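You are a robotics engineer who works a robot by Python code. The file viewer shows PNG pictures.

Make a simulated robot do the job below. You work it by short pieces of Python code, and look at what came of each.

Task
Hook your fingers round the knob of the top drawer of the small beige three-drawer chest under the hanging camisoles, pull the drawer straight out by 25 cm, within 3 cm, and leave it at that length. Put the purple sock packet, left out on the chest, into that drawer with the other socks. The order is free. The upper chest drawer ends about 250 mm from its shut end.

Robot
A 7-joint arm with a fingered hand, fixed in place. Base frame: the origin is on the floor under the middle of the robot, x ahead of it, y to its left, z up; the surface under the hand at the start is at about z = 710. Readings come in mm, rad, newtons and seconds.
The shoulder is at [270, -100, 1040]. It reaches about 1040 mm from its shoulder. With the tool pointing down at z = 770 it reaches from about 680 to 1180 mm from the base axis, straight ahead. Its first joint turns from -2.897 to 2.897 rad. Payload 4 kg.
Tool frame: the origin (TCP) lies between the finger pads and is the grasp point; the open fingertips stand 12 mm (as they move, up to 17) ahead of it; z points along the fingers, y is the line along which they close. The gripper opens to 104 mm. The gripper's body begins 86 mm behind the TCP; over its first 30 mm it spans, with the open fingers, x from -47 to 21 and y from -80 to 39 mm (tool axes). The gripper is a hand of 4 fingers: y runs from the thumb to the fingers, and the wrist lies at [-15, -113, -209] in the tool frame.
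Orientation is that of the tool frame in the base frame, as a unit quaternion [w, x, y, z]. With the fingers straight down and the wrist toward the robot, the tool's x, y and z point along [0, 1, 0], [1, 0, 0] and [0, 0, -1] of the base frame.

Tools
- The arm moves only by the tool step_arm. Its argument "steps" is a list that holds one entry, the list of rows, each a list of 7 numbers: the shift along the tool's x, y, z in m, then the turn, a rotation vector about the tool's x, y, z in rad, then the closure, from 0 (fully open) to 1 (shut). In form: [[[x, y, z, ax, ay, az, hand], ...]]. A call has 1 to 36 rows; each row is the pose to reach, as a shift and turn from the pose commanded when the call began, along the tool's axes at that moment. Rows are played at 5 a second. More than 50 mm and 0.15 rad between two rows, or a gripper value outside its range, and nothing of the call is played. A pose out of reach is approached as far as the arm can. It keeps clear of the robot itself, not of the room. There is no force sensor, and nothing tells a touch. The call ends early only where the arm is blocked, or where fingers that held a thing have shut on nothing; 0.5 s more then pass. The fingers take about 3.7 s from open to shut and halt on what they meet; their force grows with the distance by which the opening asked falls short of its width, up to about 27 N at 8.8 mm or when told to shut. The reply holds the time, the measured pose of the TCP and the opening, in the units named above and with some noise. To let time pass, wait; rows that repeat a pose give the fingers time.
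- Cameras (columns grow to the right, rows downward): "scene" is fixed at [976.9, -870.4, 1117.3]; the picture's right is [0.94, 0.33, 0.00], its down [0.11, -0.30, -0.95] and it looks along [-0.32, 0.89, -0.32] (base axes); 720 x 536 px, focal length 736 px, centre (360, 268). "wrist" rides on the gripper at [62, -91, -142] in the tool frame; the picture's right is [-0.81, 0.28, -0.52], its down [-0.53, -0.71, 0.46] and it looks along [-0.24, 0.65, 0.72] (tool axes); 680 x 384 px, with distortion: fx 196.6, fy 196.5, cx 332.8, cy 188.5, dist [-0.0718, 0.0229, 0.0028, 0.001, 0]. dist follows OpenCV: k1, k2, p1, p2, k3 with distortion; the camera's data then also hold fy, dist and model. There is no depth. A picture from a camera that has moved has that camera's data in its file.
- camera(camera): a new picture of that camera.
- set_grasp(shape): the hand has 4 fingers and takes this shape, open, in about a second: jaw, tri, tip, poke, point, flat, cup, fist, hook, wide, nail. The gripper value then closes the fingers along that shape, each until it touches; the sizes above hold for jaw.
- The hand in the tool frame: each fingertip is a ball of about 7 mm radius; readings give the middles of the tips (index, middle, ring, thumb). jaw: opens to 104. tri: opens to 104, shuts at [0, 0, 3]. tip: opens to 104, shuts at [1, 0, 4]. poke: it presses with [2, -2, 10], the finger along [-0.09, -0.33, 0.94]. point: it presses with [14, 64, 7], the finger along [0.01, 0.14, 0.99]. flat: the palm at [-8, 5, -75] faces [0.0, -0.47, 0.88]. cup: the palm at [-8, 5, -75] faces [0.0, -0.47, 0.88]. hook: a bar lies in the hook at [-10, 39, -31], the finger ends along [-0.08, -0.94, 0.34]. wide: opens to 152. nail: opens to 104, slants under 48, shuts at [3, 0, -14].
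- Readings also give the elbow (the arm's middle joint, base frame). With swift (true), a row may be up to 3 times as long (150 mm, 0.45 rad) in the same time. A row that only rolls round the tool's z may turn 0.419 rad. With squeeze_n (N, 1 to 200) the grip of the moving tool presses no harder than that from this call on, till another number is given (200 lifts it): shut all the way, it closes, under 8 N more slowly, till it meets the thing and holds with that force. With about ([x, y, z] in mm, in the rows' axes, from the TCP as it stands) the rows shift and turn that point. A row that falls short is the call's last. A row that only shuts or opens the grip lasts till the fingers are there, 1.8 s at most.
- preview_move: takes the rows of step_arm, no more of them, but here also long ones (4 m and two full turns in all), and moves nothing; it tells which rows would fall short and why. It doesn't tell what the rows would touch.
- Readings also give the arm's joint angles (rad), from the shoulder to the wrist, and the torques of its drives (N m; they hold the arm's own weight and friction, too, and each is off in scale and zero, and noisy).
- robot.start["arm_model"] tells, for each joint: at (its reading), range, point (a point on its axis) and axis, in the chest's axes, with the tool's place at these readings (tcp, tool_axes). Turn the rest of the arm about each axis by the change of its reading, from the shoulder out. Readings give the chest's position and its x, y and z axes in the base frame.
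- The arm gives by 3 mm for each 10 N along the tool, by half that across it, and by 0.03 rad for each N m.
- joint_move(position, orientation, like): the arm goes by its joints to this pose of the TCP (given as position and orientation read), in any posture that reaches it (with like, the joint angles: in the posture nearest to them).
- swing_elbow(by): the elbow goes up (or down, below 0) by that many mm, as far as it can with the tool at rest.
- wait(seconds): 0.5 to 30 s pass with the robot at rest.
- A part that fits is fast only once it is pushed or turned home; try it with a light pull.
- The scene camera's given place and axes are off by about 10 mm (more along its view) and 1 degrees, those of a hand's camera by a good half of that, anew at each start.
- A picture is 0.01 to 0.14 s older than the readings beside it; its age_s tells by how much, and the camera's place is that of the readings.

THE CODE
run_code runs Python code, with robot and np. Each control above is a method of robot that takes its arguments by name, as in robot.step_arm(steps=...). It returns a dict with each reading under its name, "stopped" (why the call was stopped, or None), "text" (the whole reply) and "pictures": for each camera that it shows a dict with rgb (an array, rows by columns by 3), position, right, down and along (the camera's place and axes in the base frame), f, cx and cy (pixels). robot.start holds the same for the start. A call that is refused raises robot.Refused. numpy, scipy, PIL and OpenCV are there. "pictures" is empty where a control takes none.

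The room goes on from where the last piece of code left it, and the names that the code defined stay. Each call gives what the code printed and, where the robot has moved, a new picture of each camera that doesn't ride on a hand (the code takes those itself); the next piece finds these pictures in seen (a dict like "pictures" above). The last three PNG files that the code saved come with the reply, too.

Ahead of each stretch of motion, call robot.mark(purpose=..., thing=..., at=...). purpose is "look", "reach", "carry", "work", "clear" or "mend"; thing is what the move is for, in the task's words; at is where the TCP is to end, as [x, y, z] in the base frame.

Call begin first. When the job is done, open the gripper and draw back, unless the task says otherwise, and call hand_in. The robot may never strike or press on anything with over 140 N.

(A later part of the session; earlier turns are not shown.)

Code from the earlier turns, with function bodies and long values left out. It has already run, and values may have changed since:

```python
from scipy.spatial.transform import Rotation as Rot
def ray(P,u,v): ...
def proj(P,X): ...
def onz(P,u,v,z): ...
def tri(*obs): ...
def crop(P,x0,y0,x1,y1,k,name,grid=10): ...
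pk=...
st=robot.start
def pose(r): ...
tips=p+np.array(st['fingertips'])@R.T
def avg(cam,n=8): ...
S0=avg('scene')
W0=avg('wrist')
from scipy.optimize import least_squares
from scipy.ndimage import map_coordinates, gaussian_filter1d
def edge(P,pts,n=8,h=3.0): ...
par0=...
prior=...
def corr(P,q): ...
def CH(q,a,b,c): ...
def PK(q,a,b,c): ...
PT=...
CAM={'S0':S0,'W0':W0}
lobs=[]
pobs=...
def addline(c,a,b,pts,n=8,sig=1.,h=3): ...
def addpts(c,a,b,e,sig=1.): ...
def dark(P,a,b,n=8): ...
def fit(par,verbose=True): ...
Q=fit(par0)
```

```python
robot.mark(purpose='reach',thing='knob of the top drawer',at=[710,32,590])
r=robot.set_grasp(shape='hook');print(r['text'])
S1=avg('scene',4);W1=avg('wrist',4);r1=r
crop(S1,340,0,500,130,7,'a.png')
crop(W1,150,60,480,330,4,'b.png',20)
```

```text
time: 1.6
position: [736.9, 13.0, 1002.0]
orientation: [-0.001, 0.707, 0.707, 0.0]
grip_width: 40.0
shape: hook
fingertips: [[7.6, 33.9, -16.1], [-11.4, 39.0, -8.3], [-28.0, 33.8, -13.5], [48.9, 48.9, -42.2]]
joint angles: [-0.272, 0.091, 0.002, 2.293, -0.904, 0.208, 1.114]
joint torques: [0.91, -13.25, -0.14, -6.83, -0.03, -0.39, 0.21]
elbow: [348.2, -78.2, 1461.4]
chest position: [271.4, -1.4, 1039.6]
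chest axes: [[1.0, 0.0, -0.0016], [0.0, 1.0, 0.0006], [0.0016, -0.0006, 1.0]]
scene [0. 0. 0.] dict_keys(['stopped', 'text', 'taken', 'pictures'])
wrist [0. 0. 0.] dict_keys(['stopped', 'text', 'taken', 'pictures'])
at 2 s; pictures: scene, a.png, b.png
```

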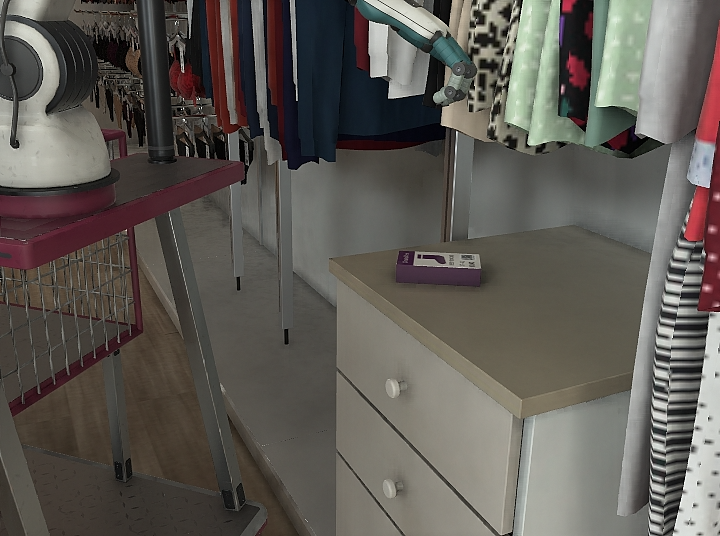

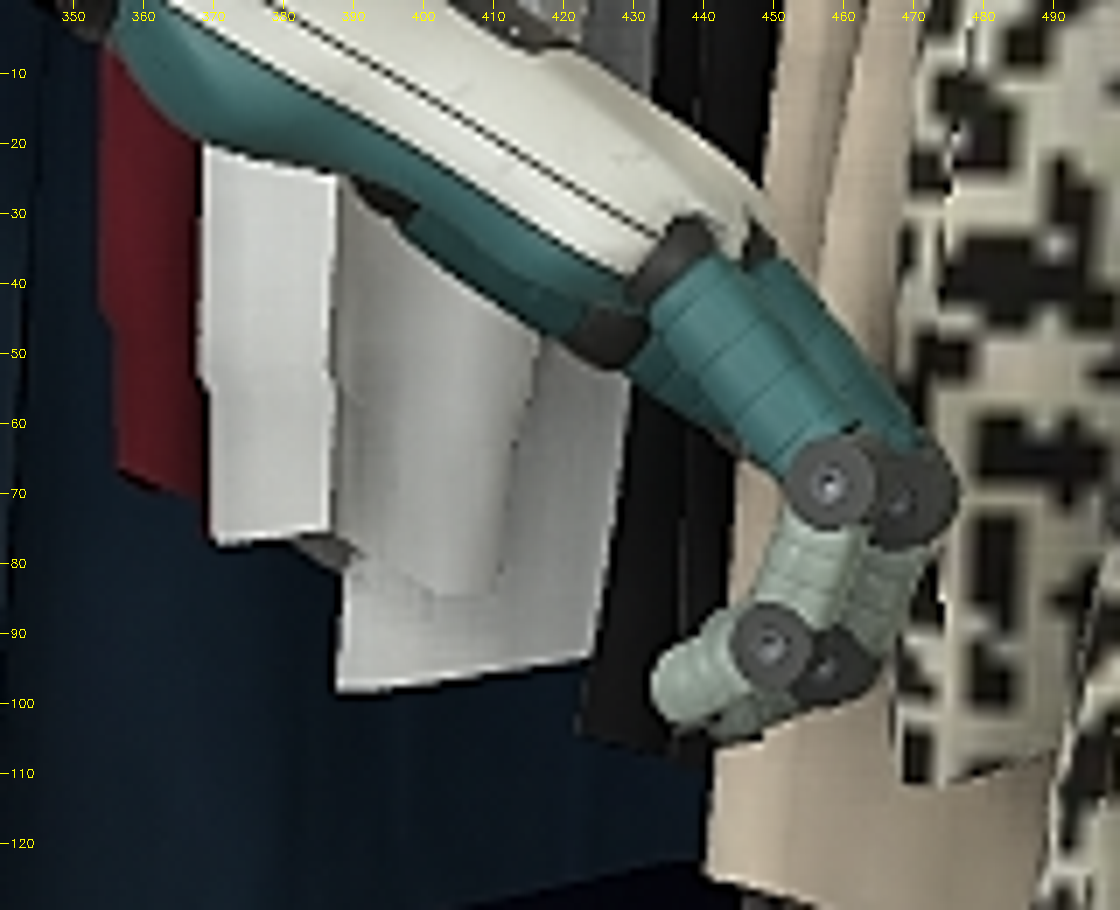

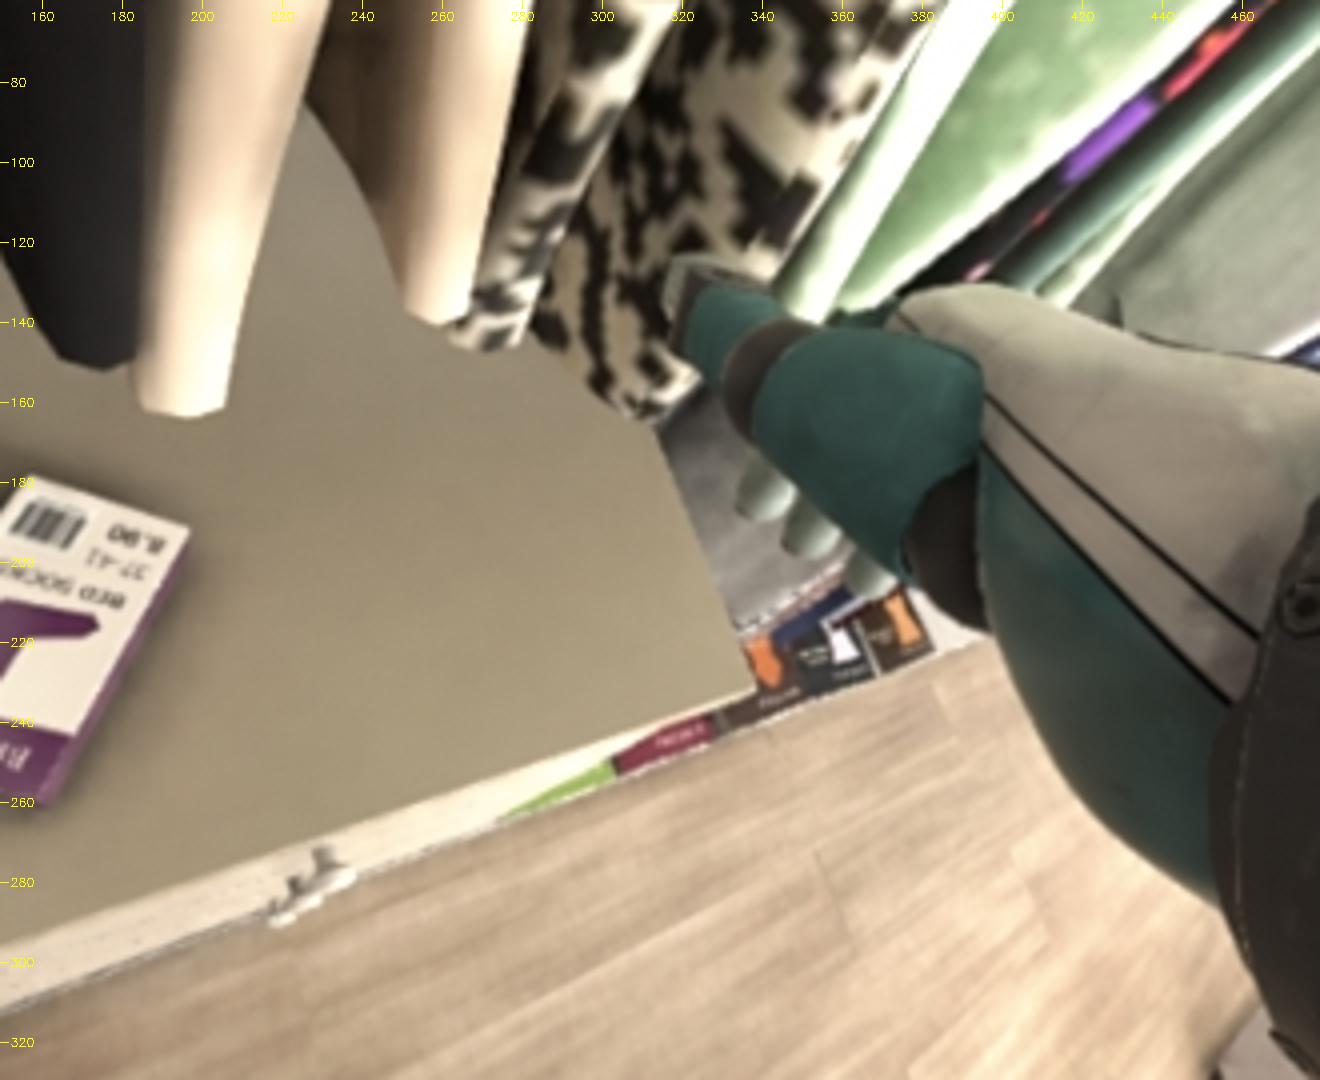

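```python
Sc=corr(S0,Q);Wc=corr(W0,Q)
print('base axis',proj(Sc,np.array([[270,-100,z] for z in (1040,900,880,860,840,820)])))
for z in (840,850,860,870):
    print(z,onz(Sc,243,163,z),onz(Sc,28,241,z),onz(Sc,162,161,z))
print('beige',tri((Sc,441,124),(Wc,186,162)), 'black',tri((Sc,423,104),(Wc,103,152)))
print('leo',tri((Sc,488,137),(Wc,305,165)),'green',tri((Sc,505,122),(Wc,340,155)))
print('platform',[onz(Wc,454,327,z) for z in (150,200,250,300)],[onz(Sc,266,512,z) for z in (150,200,250,300)])
nI=np.array([np.cos(Q['psi']),np.sin(Q['psi']),0]);lL=np.array([-nI[1],nI[0],0]);UP=np.array([0,0,1.])
ht=np.array(r1['fingertips'])
ft=np.array([-.08,-.94,.34]);ft/=np.linalg.norm(ft);gt=np.array([0,.34,.94]);gt-=ft*(gt@ft);gt/=np.linalg.norm(gt);xt=np.cross(gt,ft)
print(xt)
def hookR(roll,side,tilt):
    # roll 0: finger ends down, 90: left, 180: up
    a,b,c=np.radians([roll,side,tilt])
    n_t=np.cos(b)*gt+np.sin(b)*xt
    n2=np.cos(c)*n_t+np.sin(c)*ft; f2=np.cos(c)*ft-np.sin(c)*n_t
    fw=-np.cos(a)*UP+np.sin(a)*lL
    return np.stack([fw,nI,np.cross(fw,nI)],1)@np.stack([f2,n2,np.cross(f2,n2)],0)
def row(p0,R0,p,R,g): return list(R0.T@(p-p0)/1000)+list(Rot.from_matrix(R0.T@R).as_rotvec())+[g]
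p0,R0=pose(r1)
K=CH(Q,Q['af']-8,0,Q['zk'])
Rk=hookR(90,22,8);pk_=K-Rk@((ht[0]+ht[1])/2+7*ft)
o=robot.preview_move(steps=[[row(p0,R0,pk_-60*nI,Rk,0),row(p0,R0,pk_,Rk,0),row(p0,R0,pk_-250*nI,Rk,0)]])
print(o)
crop(S0,0,120,300,536,3,'a.png',20)
```

```text
base axis [[ 31.267  64.465]
 [ 45.634 174.737]
 [ 47.575 189.634]
 [ 49.489 204.329]
 [ 51.378 218.827]
 [ 53.242 233.131]]
840 [326.179 336.663 840.   ] [ 313.583 -190.646  840.   ] [180.129 294.84  840.   ]
850 [350.134 292.226 850.   ] [ 338.004 -215.56   850.   ] [209.491 251.952 850.   ]
860 [374.089 247.79  860.   ] [ 362.426 -240.474  860.   ] [238.853 209.064 860.   ]
870 [398.043 203.353 870.   ] [ 386.847 -265.388  870.   ] [268.215 166.176 870.   ]
beige (array([737.525, 151.992, 960.446]), [0.8, 0.8]) black (array([701.701, 184.167, 982.352]), [1.3, 1.3])
leo (array([819.72 ,  54.101, 961.588]), [1.9, 1.9]) green (array([844.898,  23.082, 986.548]), [0.4, 0.4])
platform [array([ 1062.705, -1542.037,   150.   ]), array([ 1041.69, -1461.32,   200.  ]), array([ 1020.675, -1380.603,   250.   ]), array([  999.66 , -1299.886,   300.   ])] [array([394.641, 247.727, 150.   ]), array([424.772, 189.853, 200.   ]), array([454.902, 131.978, 250.   ]), array([485.033,  74.104, 300.   ])]
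[ 0.997 -0.075  0.027]
{'stopped': None, 'text': 'would fall short: row 1, 2, 3 (row 1: joint 4 at its end (1 is at the shoulder); short by 267.0 mm and 0.942 rad; another posture of the arm reaches the last pose)\nfingertips at the last pose, as now bent (base frame): [[548.0, -139.0, 614.0], [549.0, -139.0, 593.0], [537.0, -142.0, 580.0], [561.0, -162.0, 658.0]]', 'would fall short': 'row 1, 2, 3 (row 1: joint 4 at its end (1 is at the shoulder); short by 267.0 mm and 0.942 rad; another posture of the arm reaches the last pose)', 'fingertips at the last pose, as now bent (base frame)': [[548.0, -139.0, 614.0], [549.0, -139.0, 593.0], [537.0, -142.0, 580.0], [561.0, -162.0, 658.0]], 'pictures': {}}
at 2 s; pictures: scene, a.png
```

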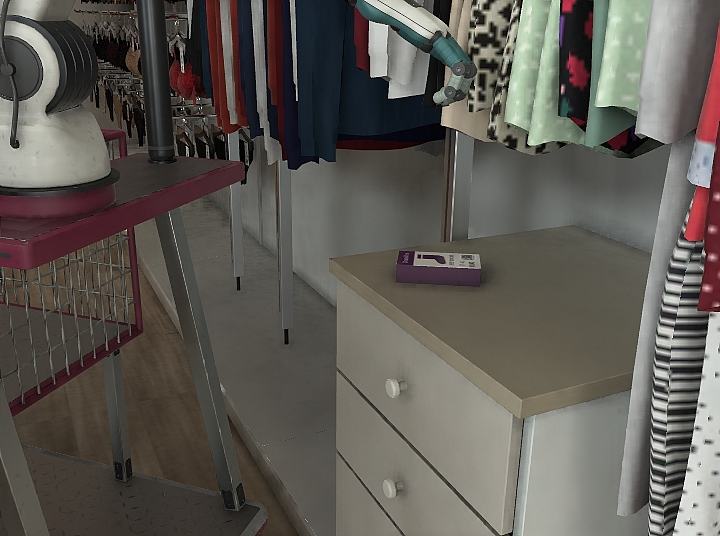

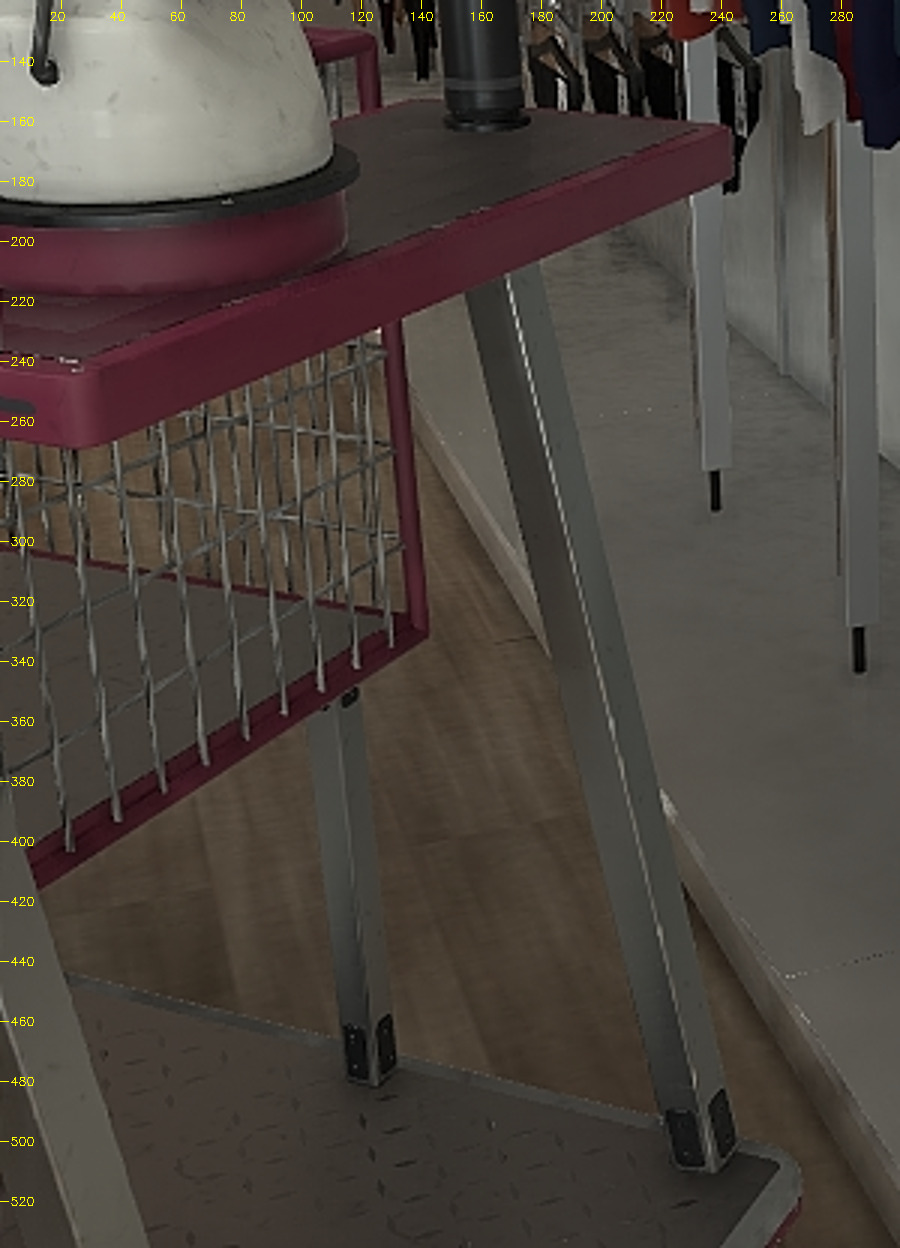

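```python
am=robot.start['arm_model'];CP=np.array(st['chest position']);CA=np.array(st['chest axes']).T
JP=CP+np.array(am['point'])@CA.T;JA=np.array(am['axis'])@CA.T;JA/=np.linalg.norm(JA,axis=1)[:,None]
T0=CP+CA@np.array(am['tcp']);TR0=Rot.from_matrix(CA@np.array(am['tool_axes']).T).as_matrix();q0=np.array(am['at']);RG=np.array(am['range'])
def fk(q):
    R=np.eye(3);t=np.zeros(3);ps=[];ax=[]
    Rs=Rot.from_rotvec(JA*(q-q0)[:,None]).as_matrix()
    for i in range(7):
        ps.append(R@JP[i]+t);ax.append(R@JA[i])
        t=t+R@(JP[i]-Rs[i]@JP[i]);R=R@Rs[i]
    return R@T0+t,R@TR0,np.array(ps),np.array(ax)
def ik(q,p,R,it=30):
    q=q.copy()
    for _ in range(it):
        pp,RR,ps,ax=fk(q)
        e=np.r_[(p-pp)/1000,.3*Rot.from_matrix(R@RR.T).as_rotvec()]
        if np.linalg.norm(e)<2e-4:break
        J=np.r_[np.cross(ax,(pp-ps)/1000).T,.3*ax.T]
        dq=J.T@np.linalg.solve(J@J.T+1e-4*np.eye(6),e);dq*=min(1,.15/np.abs(dq).max())
        q=np.clip(q+dq,RG[:,0],RG[:,1])
    return q,np.linalg.norm(e)*1000
def dbox(P,lo,hi): return np.linalg.norm(np.maximum(np.maximum(lo-P,P-hi),0),axis=-1)
def clear(q):
    pp,RR,ps,ax=fk(q);s=np.linspace(0,1,15)[:,None]
    P=np.r_[ps[3]+(ps[5]-ps[3])*s,ps[5]+ax[6]*130*s]
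    leg=np.array([265,-205,830])+np.linspace(0,1,40)[:,None]*np.array([95,0,-680])
    return round(dbox(P,np.array([-300,-245,828]),np.array([370,245,860])).min()),round(np.linalg.norm(P[:,None]-leg,axis=2).min()-22)
def interp(pa,Ra,pb,Rb,n):
    rv=Rot.from_matrix(Ra.T@Rb).as_rotvec()
    return [(pa+(pb-pa)*s,Ra@Rot.from_rotvec(rv*s).as_matrix()) for s in np.arange(1,n+1)/n]
WR=np.array([-15,-113,-209.])
def interpw(pa,Ra,pb,Rb,n):
    return [(p-R@WR,R) for p,R in interp(pa+Ra@WR,Ra,pb+Rb@WR,Rb,n)]
for roll,side,tilt in [(0,-20,-8),(-30,-20,-8),(-60,-20,-8),(-90,-20,0),(30,-20,-8),(0,22,-8),(60,22,-5),(90,22,0),(120,22,5),(135,22,5),(150,22,8),(165,22,8),(180,22,10)]:
    Rk=hookR(roll,side,tilt);mid=(ht[0]+ht[1])/2 if side>0 else (ht[2]+ht[1])/2
    pk_=K-Rk@(mid+7*ft)
    q=q0;em=0;out=[]
    for seg in (interpw(p0,R0,pk_-60*nI,Rk,25),interp(pk_-60*nI,Rk,pk_,Rk,3),interp(pk_,Rk,pk_-250*nI,Rk,10)):
        for p,R in seg: q,e=ik(q,p,R);em=max(em,e)
        out.append(q)
    print(roll,side,tilt,'rot %.0f'%np.degrees(Rot.from_matrix(R0.T@Rk).magnitude()),'err %.1f'%em,out[1].round(2),out[2].round(2),clear(q),'wrist',fk(q)[2][5].round(),'elb',fk(q)[2][3].round())
```

```text
0 -20 -8 rot 84 err 54.9 [ 1.12  2.06  0.71  1.72 -2.35 -0.8   0.13] [ 1.46  1.82  0.32  1.81 -2.56 -1.15  0.13] (202, 157) wrist [ 429. -349.  568.] elb [ 326. -499.  900.]
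-30 -20 -8 rot 91 err 20.3 [ 1.23  2.06  0.79  1.82 -2.62 -0.51 -0.13] [ 1.59  1.78  0.43  1.91 -2.77 -0.89 -0.17] (196, 165) wrist [ 434. -354.  608.] elb [ 278. -508.  917.]
-60 -20 -8 rot 105 err 13.4 [ 1.3   2.06  0.84  1.94 -2.8  -0.21 -0.46] [ 1.68  1.74  0.48  2.04 -2.86 -0.63 -0.57] (178, 159) wrist [ 425. -344.  647.] elb [ 242. -512.  933.]
-90 -20 0 rot 129 err 5.1 [ 1.25  2.01  0.85  1.99 -2.84 -0.08 -0.88] [ 1.66  1.69  0.49  2.11 -2.86 -0.49 -1.07] (164, 164) wrist [ 430. -340.  673.] elb [ 253. -518.  956.]
30 -20 -8 rot 86 err 100.8 [ 1.    2.06  0.61  1.67 -2.08 -1.07  0.41] [ 1.33  1.86  0.2   1.76 -2.33 -1.39  0.43] (197, 135) wrist [ 410. -330.  537.] elb [ 370. -482.  881.]
0 22 -8 rot 66 err 612.1 [-0.36  1.8  -0.14  2.01 -2.86  2.01  3.  ] [ 0.16  2.06 -0.64  2.57 -2.86  2.01  3.  ] (37, 34) wrist [ 253. -266.  782.] elb [ 621. -182.  813.]
60 22 -5 rot 62 err 352.7 [ 2.72  2.06  0.16  2.39 -2.86  0.52  0.88] [ 2.44  2.04  0.4   2.25 -2.81 -0.14  1.05] (92, 18) wrist [ 325. -235.  649.] elb [   5. -347.  816.]
90 22 0 rot 78 err 285.8 [ 2.08  2.06  0.59  2.38 -2.86  0.73  1.9 ] [ 2.33  1.98  0.45  2.33 -2.84  0.07  1.67] (95, 35) wrist [ 339. -242.  684.] elb [  24. -383.  838.]
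120 22 5 rot 99 err 117.3 [ 1.49  2.06  0.87  2.27 -2.86  0.71  2.75] [ 2.08  1.86  0.52  2.38 -2.85  0.17  2.36] (95, 76) wrist [ 368. -261.  716.] elb [  93. -456.  887.]
135 22 5 rot 110 err 0.1 [-0.12  1.4  -0.11  2.2  -0.65 -1.44  2.19] [ 0.18  1.7  -0.49  2.34 -1.08 -1.9   1.9 ] (99, 111) wrist [ 389. -283.  721.] elb [ 676. -193.  951.]
150 22 8 rot 122 err 0.2 [ 0.1   1.36  0.03  2.17 -0.85 -1.2   2.34] [ 0.43  1.53 -0.36  2.32 -1.3  -1.51  2.09] (108, 137) wrist [ 411. -297.  728.] elb [ 651. -290. 1020.]
165 22 8 rot 133 err 0.1 [ 0.57  1.46  0.39  2.09 -1.15 -0.74  2.42] [ 0.93  1.42 -0.    2.24 -1.67 -0.91  2.41] (134, 162) wrist [ 433. -320.  718.] elb [ 525. -441. 1064.]
180 22 10 rot 145 err 0.1 [ 1.12  1.86  0.86  2.01 -0.67  0.06  1.74] [ 1.83  1.78  0.69  2.16 -0.75  0.5   1.44] (151, 180) wrist [ 456. -337.  707.] elb [ 192. -502.  922.]
at 2 s; pictures: none, as the robot has not moved
```

```python
def rows(p0,R0,path,g): 
    gs=np.broadcast_to(g,len(path))
    return [[float(x) for x in row(p0,R0,p,R,gg)] for (p,R),gg in zip(path,gs)]
def prev(p0,R0,path,g=0):
    try: return robot.preview_move(steps=[rows(p0,R0,path,g)])['text'].split('\nfingertips')[0]
    except robot.Refused as e: return 'REF '+str(e)
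SH=JP[1]
def swivel(p,R,qs):
    # walk the null space
    out=[]
    q,e=ik(np.array(qs,float),p,R,200)
    if e>1: return None
    for sgn in (1,-1):
        qq=q.copy();last=None
        for k in range(25):
            pp,RR,ps,ax=fk(qq);J=np.r_[np.cross(ax,(pp-ps)/1000).T,.3*ax.T];v=np.linalg.svd(J)[2][-1]
            if last is None: v*=sgn*np.sign(v[2])
            elif v@last<0: v=-v
            last=v;qn=qq+.2*v
            if (qn<RG[:,0]).any() or (qn>RG[:,1]).any():break
            qq,e=ik(qn,p,R);out.append(qq)
    return np.array(sorted(out+[q],key=lambda x:x[0]))
for roll,side,tilt in [(-75,-20,5),(-90,-20,5),(-105,-20,5),(-120,-20,5),(-105,-22,12),(-120,-22,12),(150,22,8),(165,22,8),(165,22,15),(180,22,15)]:
    Rk=hookR(roll,side,tilt);mid=(ht[0]+ht[1])/2 if side>0 else (ht[2]+ht[1])/2
    pk_=K-Rk@(mid+8*ft)
    path=interpw(p0,R0,pk_-60*nI,Rk,22)+interp(pk_-60*nI,Rk,pk_,Rk,3)+interp(pk_,Rk,pk_-260*nI,Rk,10)
    print(roll,side,tilt,'wrist',(pk_+Rk@WR).round(),(pk_+Rk@WR-250*nI).round(),prev(p0,R0,path))
    for pp in (pk_,pk_-250*nI):
        sw=swivel(pp,Rk,[.4,1.5,0,2.2,-1,-1.3,-2.3 if side<0 else 2.3])
        if sw is not None:
            for q in (sw[0],sw[np.abs(sw[:,2]).argmin()],sw[-1]): print('    ',q.round(2),clear(q))
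```

```text
-75 -20 5 wrist [ 636. -183.  649.] [ 459. -359.  649.] every row is in reach
     [-0.34  1.66 -0.5   1.86 -0.96 -2.   -1.15] (285, 321)
     [ 0.27  1.52  0.04  1.86 -1.45 -1.35 -1.39] (286, 321)
     [ 1.15  1.95  0.82  1.86 -2.8  -0.37 -0.65] (184, 261)
     [ 0.2   1.77 -0.57  1.98 -1.58 -1.99 -1.7 ] (191, 183)
     [ 0.94  1.54  0.    1.98 -2.08 -1.16 -1.48] (189, 183)
     [ 1.47  1.66  0.42  1.98 -2.76 -0.75 -0.93] (188, 183)
-90 -20 5 wrist [ 625. -172.  673.] [ 448. -348.  673.] every row is in reach
     [-0.39  1.63 -0.52  1.95 -0.88 -1.93 -1.36] (274, 314)
     [ 0.23  1.46  0.03  1.95 -1.32 -1.29 -1.68] (276, 314)
     [ 1.18  1.94  0.84  1.95 -2.82 -0.18 -0.86] (177, 255)
     [ 0.18  1.74 -0.58  2.07 -1.49 -1.95 -1.94] (173, 176)
     [ 0.93  1.5  -0.02  2.07 -1.95 -1.08 -1.82] (172, 176)
     [ 1.52  1.63  0.44  2.07 -2.73 -0.58 -1.18] (171, 176)
-105 -20 5 wrist [ 610. -157.  692.] [ 433. -333.  692.] every row is in reach
     [-0.54  1.66 -0.61  2.04 -0.67 -1.95 -1.47] (254, 304)
     [ 0.18  1.43  0.01  2.04 -1.15 -1.27 -1.97] (263, 304)
     [ 1.18  1.92  0.84  2.04 -1.03 -0.06 -2.87] (169, 249)
     [ 0.14  1.73 -0.59  2.16 -1.37 -1.95 -2.18] (152, 165)
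     [ 0.91  1.47 -0.04  2.16 -1.77 -1.05 -2.19] (152, 165)
     [ 1.62  1.64  0.48  2.16 -2.78 -0.39 -1.39] (151, 165)
-120 -20 5 wrist [ 592. -139.  705.] [ 415. -315.  705.] every row is in reach
     [-0.71  1.72 -0.67  2.11 -0.43 -1.96 -1.53] (226, 292)
     [ 0.11  1.41 -0.01  2.11 -0.96 -1.31 -2.27] (246, 292)
     [ 0.93  1.7   0.66  2.11 -0.95 -0.47 -2.98] (198, 279)
     [ 0.11  1.75 -0.58  2.24 -1.22 -1.99 -2.43] (131, 147)
     [ 1.    1.47  0.02  2.24 -1.63 -0.95 -2.57] (129, 147)
     [ 1.72  1.67  0.51  2.24 -2.73 -0.21 -1.7 ] (132, 147)
-105 -22 12 wrist [ 636. -163.  707.] [ 459. -339.  707.] every row is in reach
     [-0.64  1.72 -0.74  2.   -0.69 -2.   -1.36] (255, 331)
     [ 0.14  1.38 -0.03  2.   -1.26 -1.2  -1.88] (281, 331)
     [ 1.09  1.83  0.84  2.01 -2.83 -0.05 -0.99] (195, 282)
     [ 0.    1.77 -0.69  2.15 -1.35 -2.   -2.13] (163, 184)
     [ 0.95  1.42  0.04  2.15 -1.9  -0.87 -2.07] (162, 184)
     [ 1.48  1.56  0.46  2.15 -2.73 -0.41 -1.39] (157, 185)
-120 -22 12 wrist [ 615. -141.  725.] [ 438. -318.  725.] every row is in reach
     [-0.81  1.78 -0.81  2.1  -0.45 -1.97 -1.41] (212, 316)
     [ 0.07  1.35 -0.05  2.1  -1.03 -1.2  -2.19] (261, 316)
     [ 0.86  1.61  0.66  2.1  -0.94 -0.38 -2.9 ] (221, 306)
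     [ 0.06  1.7  -0.62  2.25 -1.25 -1.89 -2.4 ] (134, 167)
     [ 0.94  1.4   0.02  2.25 -1.63 -0.86 -2.53] (132, 167)
     [ 1.6   1.59  0.51  2.25 -2.76 -0.18 -1.62] (129, 167)
150 22 8 wrist [ 589. -121.  726.] [ 411. -298.  726.] every row is in reach
     [-0.58  1.54 -0.54  2.17 -0.58 -1.72  2.93] (232, 295)
     [ 0.08  1.36  0.01  2.17 -0.84 -1.22  2.36] (238, 295)
     [ 1.25  2.03  0.91  2.17  0.34 -0.43  0.13] (139, 216)
     [ 0.07  1.71 -0.57  2.32 -1.13 -1.92  2.24] (111, 138)
     [ 0.99  1.44  0.03  2.32 -1.45 -0.89  1.96] (108, 138)
     [ 1.75  1.67  0.53  2.32 -2.68 -0.02  2.9 ] (108, 138)
165 22 8 wrist [ 611. -144.  716.] [ 434. -320.  716.] every row is in reach
     [-0.3   1.45 -0.37  2.09 -0.9  -1.58  2.95] (258, 310)
     [ 0.15  1.37  0.02  2.09 -1.08 -1.17  2.68] (258, 310)
     [ 1.27  2.03  0.94  2.09  0.91 -0.29 -0.21] (149, 225)
     [ 0.01  1.76 -0.65  2.24 -1.24 -1.99  2.52] (136, 162)
     [ 0.89  1.43 -0.03  2.24 -1.65 -0.96  2.4 ] (135, 162)
     [ 1.51  1.55  0.43  2.24 -2.33 -0.3   2.88] (133, 162)
165 22 15 wrist [ 616. -130.  740.] [ 438. -306.  740.] every row is in reach
     [-0.22  1.35 -0.28  2.13 -0.92 -1.35  2.94] (258, 321)
     [ 0.12  1.31  0.03  2.13 -1.   -1.05  2.72] (258, 321)
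     [ 1.25  2.04  1.    2.13  0.85 -0.46 -0.07] (148, 228)
     [-0.03  1.71 -0.65  2.3  -1.19 -1.9   2.59] (122, 164)
     [ 0.86  1.37 -0.02  2.3  -1.51 -0.87  2.37] (120, 164)
     [ 1.56  1.55  0.5   2.3  -2.34 -0.1   2.95] (115, 164)
180 22 15 wrist [ 640. -154.  723.] [ 463. -330.  723.] every row is in reach
     [ 0.38  1.37  0.22  2.04 -1.34 -0.85  3.  ] (277, 338)
     [ 0.38  1.37  0.22  2.04 -1.34 -0.85  3.  ] (277, 338)
     [ 1.21  1.97  0.98  2.04 -1.65  0.3   2.69] (170, 253)
     [ 0.01  1.71 -0.67  2.2  -1.37 -1.89  2.82] (154, 184)
     [ 0.86  1.38 -0.01  2.2  -1.81 -0.87  2.84] (153, 184)
     [ 1.07  1.4   0.16  2.2  -1.97 -0.66  2.94] (152, 184)
at 2 s; pictures: scene
```

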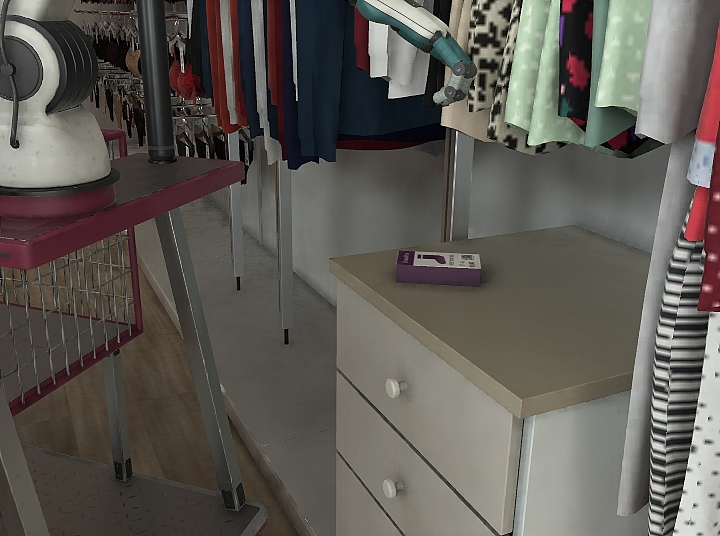

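```python
O=CH(Q,0,0,0)
def chc(X): X=np.array(X)-O; return np.stack([X@nI,X@lL,X[...,2]],-1)
Rk=hookR(-104,-20,8);mid=(ht[2]+ht[1])/2
print('tips rel',((ht-mid)@Rk.T)@np.stack([nI,lL,UP],1))
def ease(n,a=.2):
    t=np.linspace(0,1,2001);v=np.minimum(1,np.minimum(t,1-t)/a);v=np.sin(v*np.pi/2);s=np.cumsum(v);s/=s[-1]
    return np.interp(np.arange(1,n+1)/n,t,s)
def bez(P,s):
    P=[np.array(x,float) for x in P]
    while len(P)>1: P=[a*(1-s)+b*s for a,b in zip(P[:-1],P[1:])]
    return P[0]
def slerp(Ra,Rb,s): return Ra@Rot.from_rotvec(Rot.from_matrix(Ra.T@Rb).as_rotvec()*s).as_matrix()
def check(p0,R0,path,q,pts,show=True):
    lp,lR=p0,R0
    for p,R in path:
        q,e=ik(q,p,R);c=chc(p+pts@R.T)
        if show: print('%2.0f %.3f'%(np.linalg.norm(p-lp),Rot.from_matrix(lR.T@R).magnitude()),'tcp',chc(p).round(),'maxa %.0f minz %.0f'%(c[:,0].max(),c[:,2].min()),'wr',chc(p+R@WR).round(),q.round(2),clear(q),'%.0f'%e)
        lp,lR=p,R
    return q
hpts=np.r_[ht,[[62,-91,-142],[-10,68,-42],[-10,56,-15],[-47,30,-90],[21,30,-90]]]
Mpre=K+31*lL-35*nI;M0=p0+R0@mid
path=[]
for s in ease(21):
    R=slerp(R0,Rk,s);path.append((bez([M0,M0-70*nI-130*UP,Mpre-50*nI+90*UP,Mpre],s)-R@mid,R))
check(p0,R0,path,np.array(r1['joint angles']),hpts)
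print(prev(p0,R0,path+interp(*path[-1],K-Rk@mid+9*lL,Rk,2)+interp(K-Rk@mid+9*lL,Rk,K-Rk@mid+9*lL-260*nI,Rk,10)))
```

```text
tips rel [[-14.796  -6.174 -22.837]
 [  0.029   0.049  -9.078]
 [ -0.029  -0.049   9.078]
 [-49.857   7.387 -57.459]]
 6 0.026 tcp [-17. -32. 282.] maxa 52 minz 291 wr [-110.   38.  490.] [-0.3   0.1  -0.04  2.31 -1.04  0.18  1.22] (409, 526) 0
16 0.074 tcp [-25. -33. 268.] maxa 43 minz 279 wr [-123.   41.  473.] [-0.42  0.11 -0.17  2.37 -1.64  0.13  1.76] (393, 507) 0
24 0.112 tcp [-37. -34. 247.] maxa 30 minz 260 wr [-142.   45.  445.] [-0.18  0.13  0.07  2.44 -2.48  0.21  2.49] (366, 477) 0
29 0.134 tcp [-50. -34. 222.] maxa 15 minz 237 wr [-165.   50.  412.] [-0.03  0.18  0.19  2.53 -2.85  0.38  2.7 ] (332, 438) 0
30 0.140 tcp [-61. -34. 195.] maxa -1 minz 212 wr [-188.   54.  376.] [ 0.36  0.29  0.59  2.57 -2.86  0.6   2.53] (309, 412) 28
29 0.140 tcp [-72. -33. 167.] maxa -16 minz 187 wr [-209.   56.  340.] [ 0.65  0.51  0.88  2.57 -2.86  0.83  2.23] (291, 394) 69
29 0.140 tcp [-80. -31. 140.] maxa -24 minz 160 wr [-228.   57.  304.] [ 0.86  0.84  1.07  2.57 -2.86  1.05  1.81] (267, 367) 95
28 0.140 tcp [-87. -29. 113.] maxa -32 minz 132 wr [-246.   56.  268.] [ 1.03  1.25  1.17  2.57 -2.86  1.19  1.32] (233, 327) 106
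27 0.140 tcp [-92. -27.  86.] maxa -40 minz 104 wr [-262.   54.  233.] [ 1.22  1.69  1.21  2.57 -2.86  1.2   0.74] (168, 258) 107
26 0.140 tcp [-96. -24.  60.] maxa -47 minz 75 wr [-275.   50.  199.] [ 1.45  2.06  1.19  2.57 -2.86  1.11  0.13] (90, 180) 92
25 0.140 tcp [-97. -22.  35.] maxa -52 minz 43 wr [-285.   44.  166.] [ 1.56  2.06  1.07  2.57 -2.86  0.95 -0.07] (70, 158) 84
24 0.140 tcp [-97. -19.  11.] maxa -55 minz 12 wr [-293.   37.  135.] [ 1.64  2.06  0.99  2.57 -2.86  0.79 -0.28] (55, 141) 62
23 0.140 tcp [-95. -17. -12.] maxa -57 minz -18 wr [-297.   29.  106.] [ 1.68  2.06  0.92  2.54 -2.86  0.64 -0.47] (47, 131) 38
22 0.140 tcp [-92. -14. -34.] maxa -58 minz -47 wr [-299.   19.   79.] [ 1.67  2.06  0.87  2.48 -2.86  0.5  -0.62] (57, 134) 28
21 0.140 tcp [-87. -12. -54.] maxa -58 minz -74 wr [-298.    8.   54.] [ 1.63  2.06  0.84  2.41 -2.86  0.38 -0.74] (73, 142) 12
20 0.140 tcp [-80. -11. -73.] maxa -57 minz -100 wr [-293.   -4.   33.] [ 1.56  2.05  0.82  2.34 -2.86  0.27 -0.84] (88, 155) 0
19 0.140 tcp [-71.  -9. -90.] maxa -54 minz -123 wr [-285.  -17.   14.] [ 1.48  2.01  0.81  2.27 -2.86  0.18 -0.92] (107, 174) 0
18 0.134 tcp [ -62.   -9. -105.] maxa -50 minz -143 wr [-275.  -30.   -1.] [ 1.4   1.97  0.8   2.2  -2.86  0.1  -0.99] (124, 195) 0
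14 0.112 tcp [ -53.   -9. -116.] maxa -45 minz -159 wr [-264.  -41.  -12.] [ 1.32  1.94  0.8   2.15 -2.86  0.04 -1.04] (140, 213) 0
 9 0.074 tcp [ -46.  -10. -122.] maxa -41 minz -168 wr [-256.  -49.  -17.] [ 1.27  1.92  0.8   2.11 -2.86  0.01 -1.07] (150, 226) 0
 3 0.026 tcp [ -44.  -10. -124.] maxa -39 minz -171 wr [-253.  -52.  -19.] [ 1.26  1.91  0.79  2.1  -2.86 -0.01 -1.08] (153, 230) 0
would fall short: row 5, 6, 7, 8, 9, 10, 11, 12, 13, 14, 15, 16, 17, 18, 19, 20, 21, 22, 23, 24, 25, 26, 27, 28, 29, 30, 31, 32, 33 (row 5: joint 4, 5 at its end (1 is at the shoulder); short by 20.0 mm and 0.087 rad; another posture of the arm reaches the last pose)
at 2 s; pictures: scene
```

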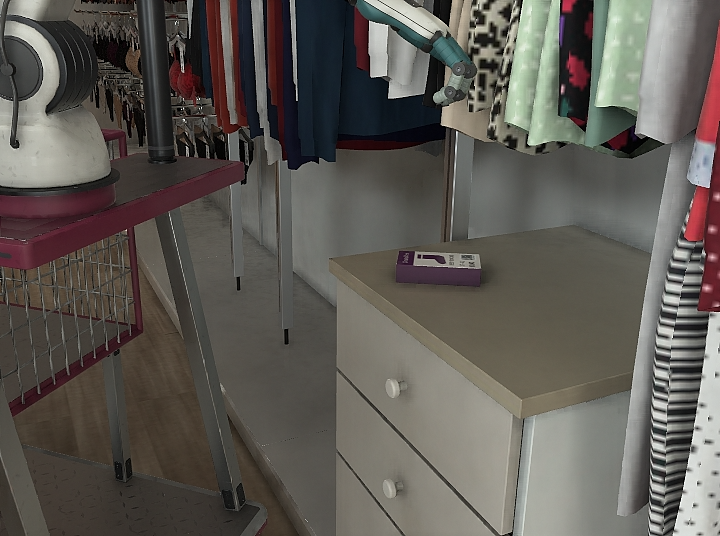

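```python
Ppre=Mpre-Rk@mid
sw=swivel(Ppre,Rk,[.2,1.42,0,2.1,-1.15,-1.2,-1.97]);qt=sw[np.abs(sw[:,2]).argmin()];print(qt)
qa=np.array(r1['joint angles'])
def jpath(qa,qt,pa,Ra,pb,Rb,n,bump=np.zeros(7)):
    fa=fk(qa);fb=fk(qt);out=[]
    ea=Rot.from_matrix(Ra@fa[1].T).as_rotvec();eb=Rot.from_matrix(Rb@fb[1].T).as_rotvec()
    for s in ease(n):
        f=fk(qa+(qt-qa)*s+bump*4*s*(1-s));out.append((f[0]+(pa-fa[0])*(1-s)+(pb-fb[0])*s,Rot.from_rotvec(ea*(1-s)+eb*s).as_matrix()@f[1]))
    return out
path=jpath(qa,qt,p0,R0,Ppre,Rk,24)
check(p0,R0,path,qa,hpts)
print(prev(p0,R0,path+interp(*path[-1],K-Rk@mid+9*lL,Rk,2)+interp(K-Rk@mid+9*lL,Rk,K-Rk@mid+9*lL-260*nI,Rk,10)))
```

```text
[ 0.218  1.434 -0.002  2.098 -1.229 -1.271 -2.028]
 4 0.027 tcp [-13. -33. 283.] maxa 56 minz 291 wr [-104.   34.  493.] [-0.27  0.11 -0.    2.29 -0.92  0.19  1.1 ] (413, 532) 0
12 0.077 tcp [-11. -37. 271.] maxa 59 minz 280 wr [-100.   28.  482.] [-0.25  0.14  0.01  2.29 -0.93  0.16  1.03] (412, 530) 0
19 0.118 tcp [ -8. -42. 253.] maxa 62 minz 261 wr [-96.  17. 466.] [-0.22  0.19  0.02  2.28 -0.96  0.11  0.94] (409, 527) 0
24 0.145 tcp [ -5. -49. 231.] maxa 64 minz 238 wr [-92.   5. 446.] [-0.2   0.25  0.02  2.27 -1.03  0.04  0.86] (405, 523) 0
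26 0.155 tcp [ -2. -56. 206.] maxa 65 minz 213 wr [-89.  -8. 422.] [-0.23  0.31 -0.04  2.26 -1.12 -0.04  0.78] (400, 515) 0
26 0.154 tcp [ -0. -63. 180.] maxa 70 minz 187 wr [-87. -21. 398.] [-0.3   0.38 -0.15  2.25 -1.16 -0.15  0.67] (394, 507) 0
26 0.151 tcp [  1. -69. 154.] maxa 73 minz 161 wr [-87. -33. 373.] [-0.34  0.45 -0.23  2.24 -1.16 -0.26  0.52] (388, 498) 0
26 0.148 tcp [  1. -74. 129.] maxa 74 minz 135 wr [-89. -44. 347.] [-0.36  0.52 -0.28  2.23 -1.15 -0.36  0.36] (380, 489) 0
26 0.145 tcp [  2. -78. 103.] maxa 71 minz 109 wr [-93. -54. 321.] [-0.36  0.59 -0.31  2.22 -1.14 -0.46  0.2 ] (371, 479) 0
25 0.142 tcp [  1. -80.  78.] maxa 67 minz 85 wr [-98. -64. 294.] [-0.36  0.67 -0.34  2.21 -1.14 -0.56  0.04] (362, 468) 0
24 0.139 tcp [  1. -82.  54.] maxa 61 minz 61 wr [-104.  -72.  268.] [-0.35  0.74 -0.35  2.2  -1.13 -0.66 -0.11] (353, 457) 0
24 0.136 tcp [ -0. -81.  30.] maxa 53 minz 37 wr [-112.  -78.  241.] [-0.34  0.81 -0.37  2.19 -1.12 -0.75 -0.27] (344, 446) 0
23 0.133 tcp [ -2. -80.   8.] maxa 44 minz 14 wr [-121.  -84.  214.] [-0.32  0.88 -0.37  2.18 -1.11 -0.85 -0.42] (335, 434) 0
22 0.130 tcp [ -4. -77. -14.] maxa 34 minz -8 wr [-132.  -87.  187.] [-0.31  0.95 -0.37  2.17 -1.11 -0.94 -0.58] (325, 422) 0
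21 0.128 tcp [ -6. -72. -34.] maxa 27 minz -32 wr [-144.  -90.  160.] [-0.29  1.01 -0.37  2.16 -1.1  -1.03 -0.74] (315, 410) 0
20 0.125 tcp [ -9. -66. -52.] maxa 20 minz -55 wr [-156.  -90.  133.] [-0.27  1.08 -0.37  2.16 -1.09 -1.12 -0.89] (306, 396) 0
18 0.123 tcp [-13. -59. -69.] maxa 13 minz -77 wr [-170.  -89.  107.] [-0.25  1.15 -0.37  2.15 -1.08 -1.21 -1.05] (296, 380) 0
17 0.121 tcp [-17. -51. -84.] maxa 4 minz -99 wr [-185.  -86.   82.] [-0.24  1.22 -0.36  2.14 -1.08 -1.3  -1.2 ] (286, 363) 0
16 0.120 tcp [-22. -42. -96.] maxa -5 minz -118 wr [-200.  -81.   57.] [-0.22  1.28 -0.35  2.13 -1.07 -1.38 -1.35] (274, 345) 0
15 0.117 tcp [ -27.  -33. -107.] maxa -15 minz -137 wr [-216.  -74.   32.] [-0.2   1.35 -0.34  2.12 -1.06 -1.47 -1.51] (264, 325) 0
13 0.106 tcp [ -33.  -24. -115.] maxa -24 minz -151 wr [-231.  -67.   11.] [-0.19  1.41 -0.33  2.11 -1.06 -1.55 -1.64] (255, 306) 0
10 0.085 tcp [ -39.  -17. -121.] maxa -32 minz -162 wr [-243.  -59.   -5.] [-0.17  1.45 -0.33  2.1  -1.05 -1.61 -1.75] (248, 290) 0
 7 0.054 tcp [ -42.  -12. -123.] maxa -37 minz -169 wr [-251.  -54.  -16.] [-0.17  1.49 -0.32  2.1  -1.05 -1.65 -1.82] (244, 279) 0
 2 0.019 tcp [ -44.  -10. -124.] maxa -39 minz -171 wr [-253.  -52.  -19.] [-0.17  1.5  -0.32  2.1  -1.05 -1.66 -1.85] (242, 275) 0
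every row is in reach
at 2 s; pictures: scene
```

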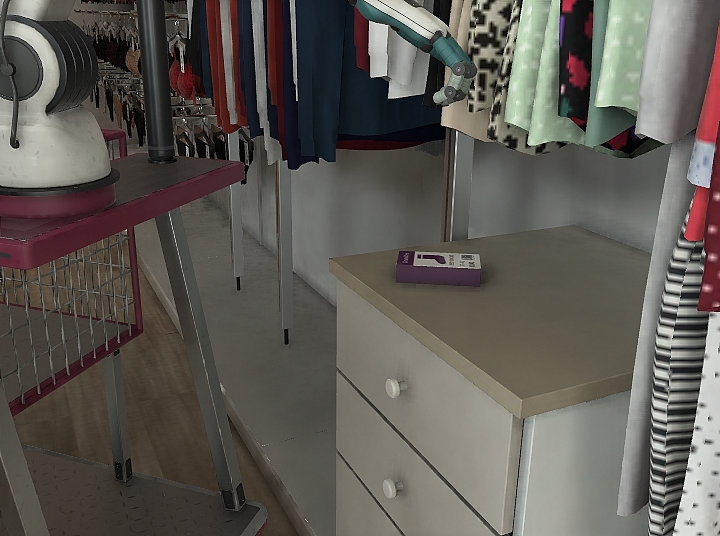

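```python
n=26
path=jpath(qa,qt,p0,R0,Ppre,Rk,n)
path=[(p-nI*4*s*(1-s)*(60+45*s),R) for (p,R),s in zip(path,ease(n))]
check(p0,R0,path,qa,hpts)
print(prev(p0,R0,path+interp(*path[-1],K-Rk@mid+9*lL,Rk,2)+interp(K-Rk@mid+9*lL,Rk,K-Rk@mid+9*lL-260*nI,Rk,8)))
```

```text
4 0.023 tcp [-15. -33. 283.] maxa 54 minz 292 wr [-105.   35.  493.] [-0.27  0.1  -0.    2.29 -0.92  0.19  1.1 ] (413, 531) 0
11 0.066 tcp [-18. -36. 274.] maxa 52 minz 282 wr [-107.   29.  484.] [-0.25  0.12  0.    2.3  -0.93  0.16  1.04] (409, 526) 0
17 0.102 tcp [-22. -41. 258.] maxa 48 minz 266 wr [-111.   20.  470.] [-0.22  0.15  0.    2.31 -0.96  0.1   0.96] (402, 518) 0
22 0.128 tcp [-28. -47. 238.] maxa 41 minz 246 wr [-115.    9.  452.] [-0.2   0.19 -0.01  2.32 -1.03  0.03  0.88] (394, 507) 0
25 0.142 tcp [-35. -54. 215.] maxa 32 minz 223 wr [-122.   -3.  431.] [-0.28  0.24 -0.13  2.34 -1.1  -0.07  0.79] (384, 494) 0
25 0.143 tcp [-42. -60. 192.] maxa 27 minz 199 wr [-129.  -15.  409.] [-0.34  0.3  -0.25  2.35 -1.11 -0.18  0.65] (373, 480) 0
25 0.141 tcp [-50. -66. 168.] maxa 22 minz 175 wr [-137.  -27.  386.] [-0.36  0.36 -0.32  2.36 -1.11 -0.29  0.49] (361, 465) 0
25 0.138 tcp [-57. -71. 145.] maxa 16 minz 151 wr [-146.  -37.  363.] [-0.37  0.43 -0.37  2.36 -1.11 -0.4   0.33] (349, 450) 0
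25 0.136 tcp [-63. -75. 121.] maxa 8 minz 127 wr [-155.  -47.  339.] [-0.36  0.5  -0.4   2.37 -1.11 -0.5   0.17] (337, 435) 0
24 0.133 tcp [-69. -79.  98.] maxa -0 minz 104 wr [-164.  -57.  315.] [-0.34  0.57 -0.42  2.37 -1.11 -0.6   0.02] (325, 420) 0
24 0.131 tcp [-75. -81.  75.] maxa -10 minz 81 wr [-174.  -65.  290.] [-0.32  0.65 -0.44  2.37 -1.12 -0.7  -0.13] (313, 406) 0
23 0.128 tcp [-79. -82.  52.] maxa -20 minz 59 wr [-184.  -72.  265.] [-0.3   0.72 -0.45  2.36 -1.12 -0.8  -0.28] (300, 392) 0
22 0.125 tcp [-83. -81.  30.] maxa -30 minz 37 wr [-194.  -78.  241.] [-0.28  0.8  -0.45  2.35 -1.13 -0.89 -0.43] (288, 379) 0
21 0.123 tcp [-86. -80.   9.] maxa -40 minz 16 wr [-204.  -83.  216.] [-0.25  0.87 -0.45  2.34 -1.13 -0.98 -0.58] (278, 368) 0
20 0.121 tcp [-87. -77. -11.] maxa -49 minz -4 wr [-214.  -87.  191.] [-0.23  0.94 -0.45  2.32 -1.14 -1.06 -0.72] (268, 357) 0
19 0.118 tcp [-88. -73. -29.] maxa -53 minz -26 wr [-223.  -89.  166.] [-0.21  1.02 -0.44  2.31 -1.14 -1.14 -0.86] (260, 347) 0
18 0.116 tcp [-87. -68. -47.] maxa -56 minz -48 wr [-231.  -90.  141.] [-0.19  1.08 -0.43  2.29 -1.14 -1.21 -1.  ] (254, 338) 0
17 0.114 tcp [-85. -62. -63.] maxa -58 minz -69 wr [-239.  -90.  117.] [-0.17  1.15 -0.42  2.26 -1.14 -1.28 -1.13] (249, 329) 0
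16 0.113 tcp [-82. -55. -77.] maxa -59 minz -89 wr [-245.  -87.   93.] [-0.16  1.21 -0.41  2.24 -1.14 -1.34 -1.26] (243, 320) 0
16 0.111 tcp [-77. -47. -90.] maxa -58 minz -108 wr [-250.  -84.   70.] [-0.15  1.27 -0.39  2.21 -1.13 -1.41 -1.39] (240, 310) 0
15 0.110 tcp [ -71.  -39. -101.] maxa -56 minz -126 wr [-254.  -79.   47.] [-0.14  1.33 -0.37  2.19 -1.12 -1.47 -1.51] (239, 301) 0
14 0.106 tcp [ -64.  -30. -110.] maxa -53 minz -142 wr [-255.  -72.   26.] [-0.13  1.38 -0.35  2.16 -1.11 -1.52 -1.62] (240, 292) 0
13 0.094 tcp [ -57.  -22. -117.] maxa -48 minz -154 wr [-256.  -65.    7.] [-0.13  1.43 -0.33  2.13 -1.09 -1.57 -1.72] (241, 285) 0
10 0.073 tcp [ -50.  -16. -121.] maxa -44 minz -164 wr [-255.  -58.   -7.] [-0.13  1.46 -0.31  2.12 -1.08 -1.6  -1.8 ] (241, 280) 0
 7 0.047 tcp [ -45.  -12. -124.] maxa -40 minz -169 wr [-254.  -54.  -16.] [-0.14  1.48 -0.3   2.1  -1.07 -1.62 -1.85] (242, 276) 0
 2 0.016 tcp [ -44.  -10. -124.] maxa -39 minz -171 wr [-253.  -52.  -19.] [-0.14  1.49 -0.29  2.1  -1.06 -1.63 -1.87] (242, 275) 0
every row is in reach
at 2 s; pictures: scene
```

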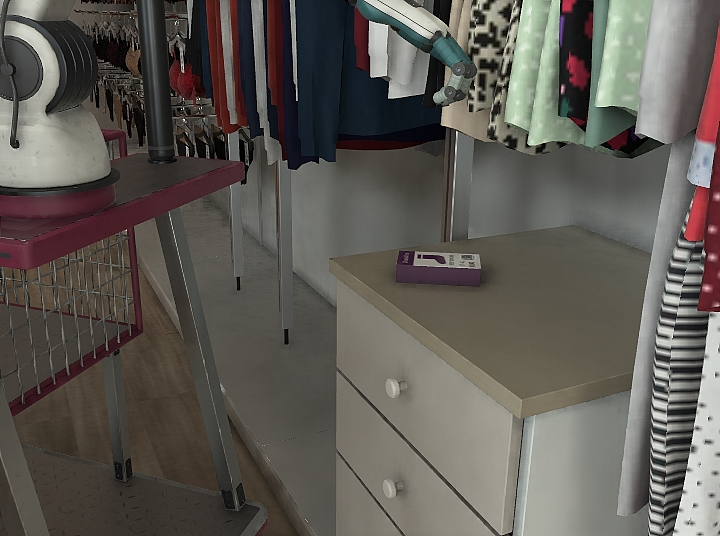

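```python
cmd=[(pose(st)[0]+p0)/2,R0.copy()]
LOG=[]
def go(path,g=0,**kw):
    r=robot.step_arm(steps=[rows(cmd[0],cmd[1],path,g)],**kw)
    cmd[0],cmd[1]=path[-1][0].copy(),path[-1][1].copy()
    p,R=pose(r);print(r['text']);print('stopped',r['stopped'],'err(n,l,z)',(p-cmd[0])@np.stack([nI,lL,UP],1),Rot.from_matrix(R@cmd[1].T).as_rotvec())
    LOG.append(r);return r
def avg(cam,n=5):
    Ps=[robot.camera(camera=cam)['pictures'][cam] for _ in range(n)]
    P=dict(Ps[0]); P['f32']=np.mean([p['rgb'].astype(np.float32) for p in Ps],0); P['rgb']=P['f32'].round().astype(np.uint8)
    for k in ('position','right','down','along'): P[k]=np.mean([p[k] for p in Ps],0)
    return P
robot.mark(purpose='reach',thing='knob of the top drawer',at=[float(x) for x in (K-Rk@mid+8*lL)])
r2=go(path,0)
S2=avg('scene');W2=avg('wrist')
crop(S2,300,330,450,460,7,'a.png')
crop(W2,0,0,680,384,2,'b.png',40)
```

```text
time: 7.8
position: [700.3, 8.4, 592.3]
orientation: [0.595, -0.302, 0.743, 0.053]
grip_width: 40.0
shape: hook
fingertips: [[8.7, 32.5, -15.3], [-10.7, 37.2, -9.8], [-27.4, 30.7, -15.2], [49.5, 47.7, -41.7]]
joint angles: [-0.115, 1.47, -0.278, 2.112, -1.079, -1.607, -1.883]
joint torques: [0.79, -24.64, -2.49, 2.66, -0.26, -1.08, 0.24]
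elbow: [692.8, -62.2, 1043.6]
joints allow a turn about the tool's z of: [6.283, -2.094]
chest position: [271.7, -1.5, 1039.5]
chest axes: [[1.0, 0.0, -0.0019], [0.0, 1.0, 0.0007], [0.0019, -0.0007, 1.0]]
stopped None err(n,l,z) [0.292 0.703 1.483] [-0.001  0.001  0.001]
at 8 s; pictures: scene, a.png, b.png
```

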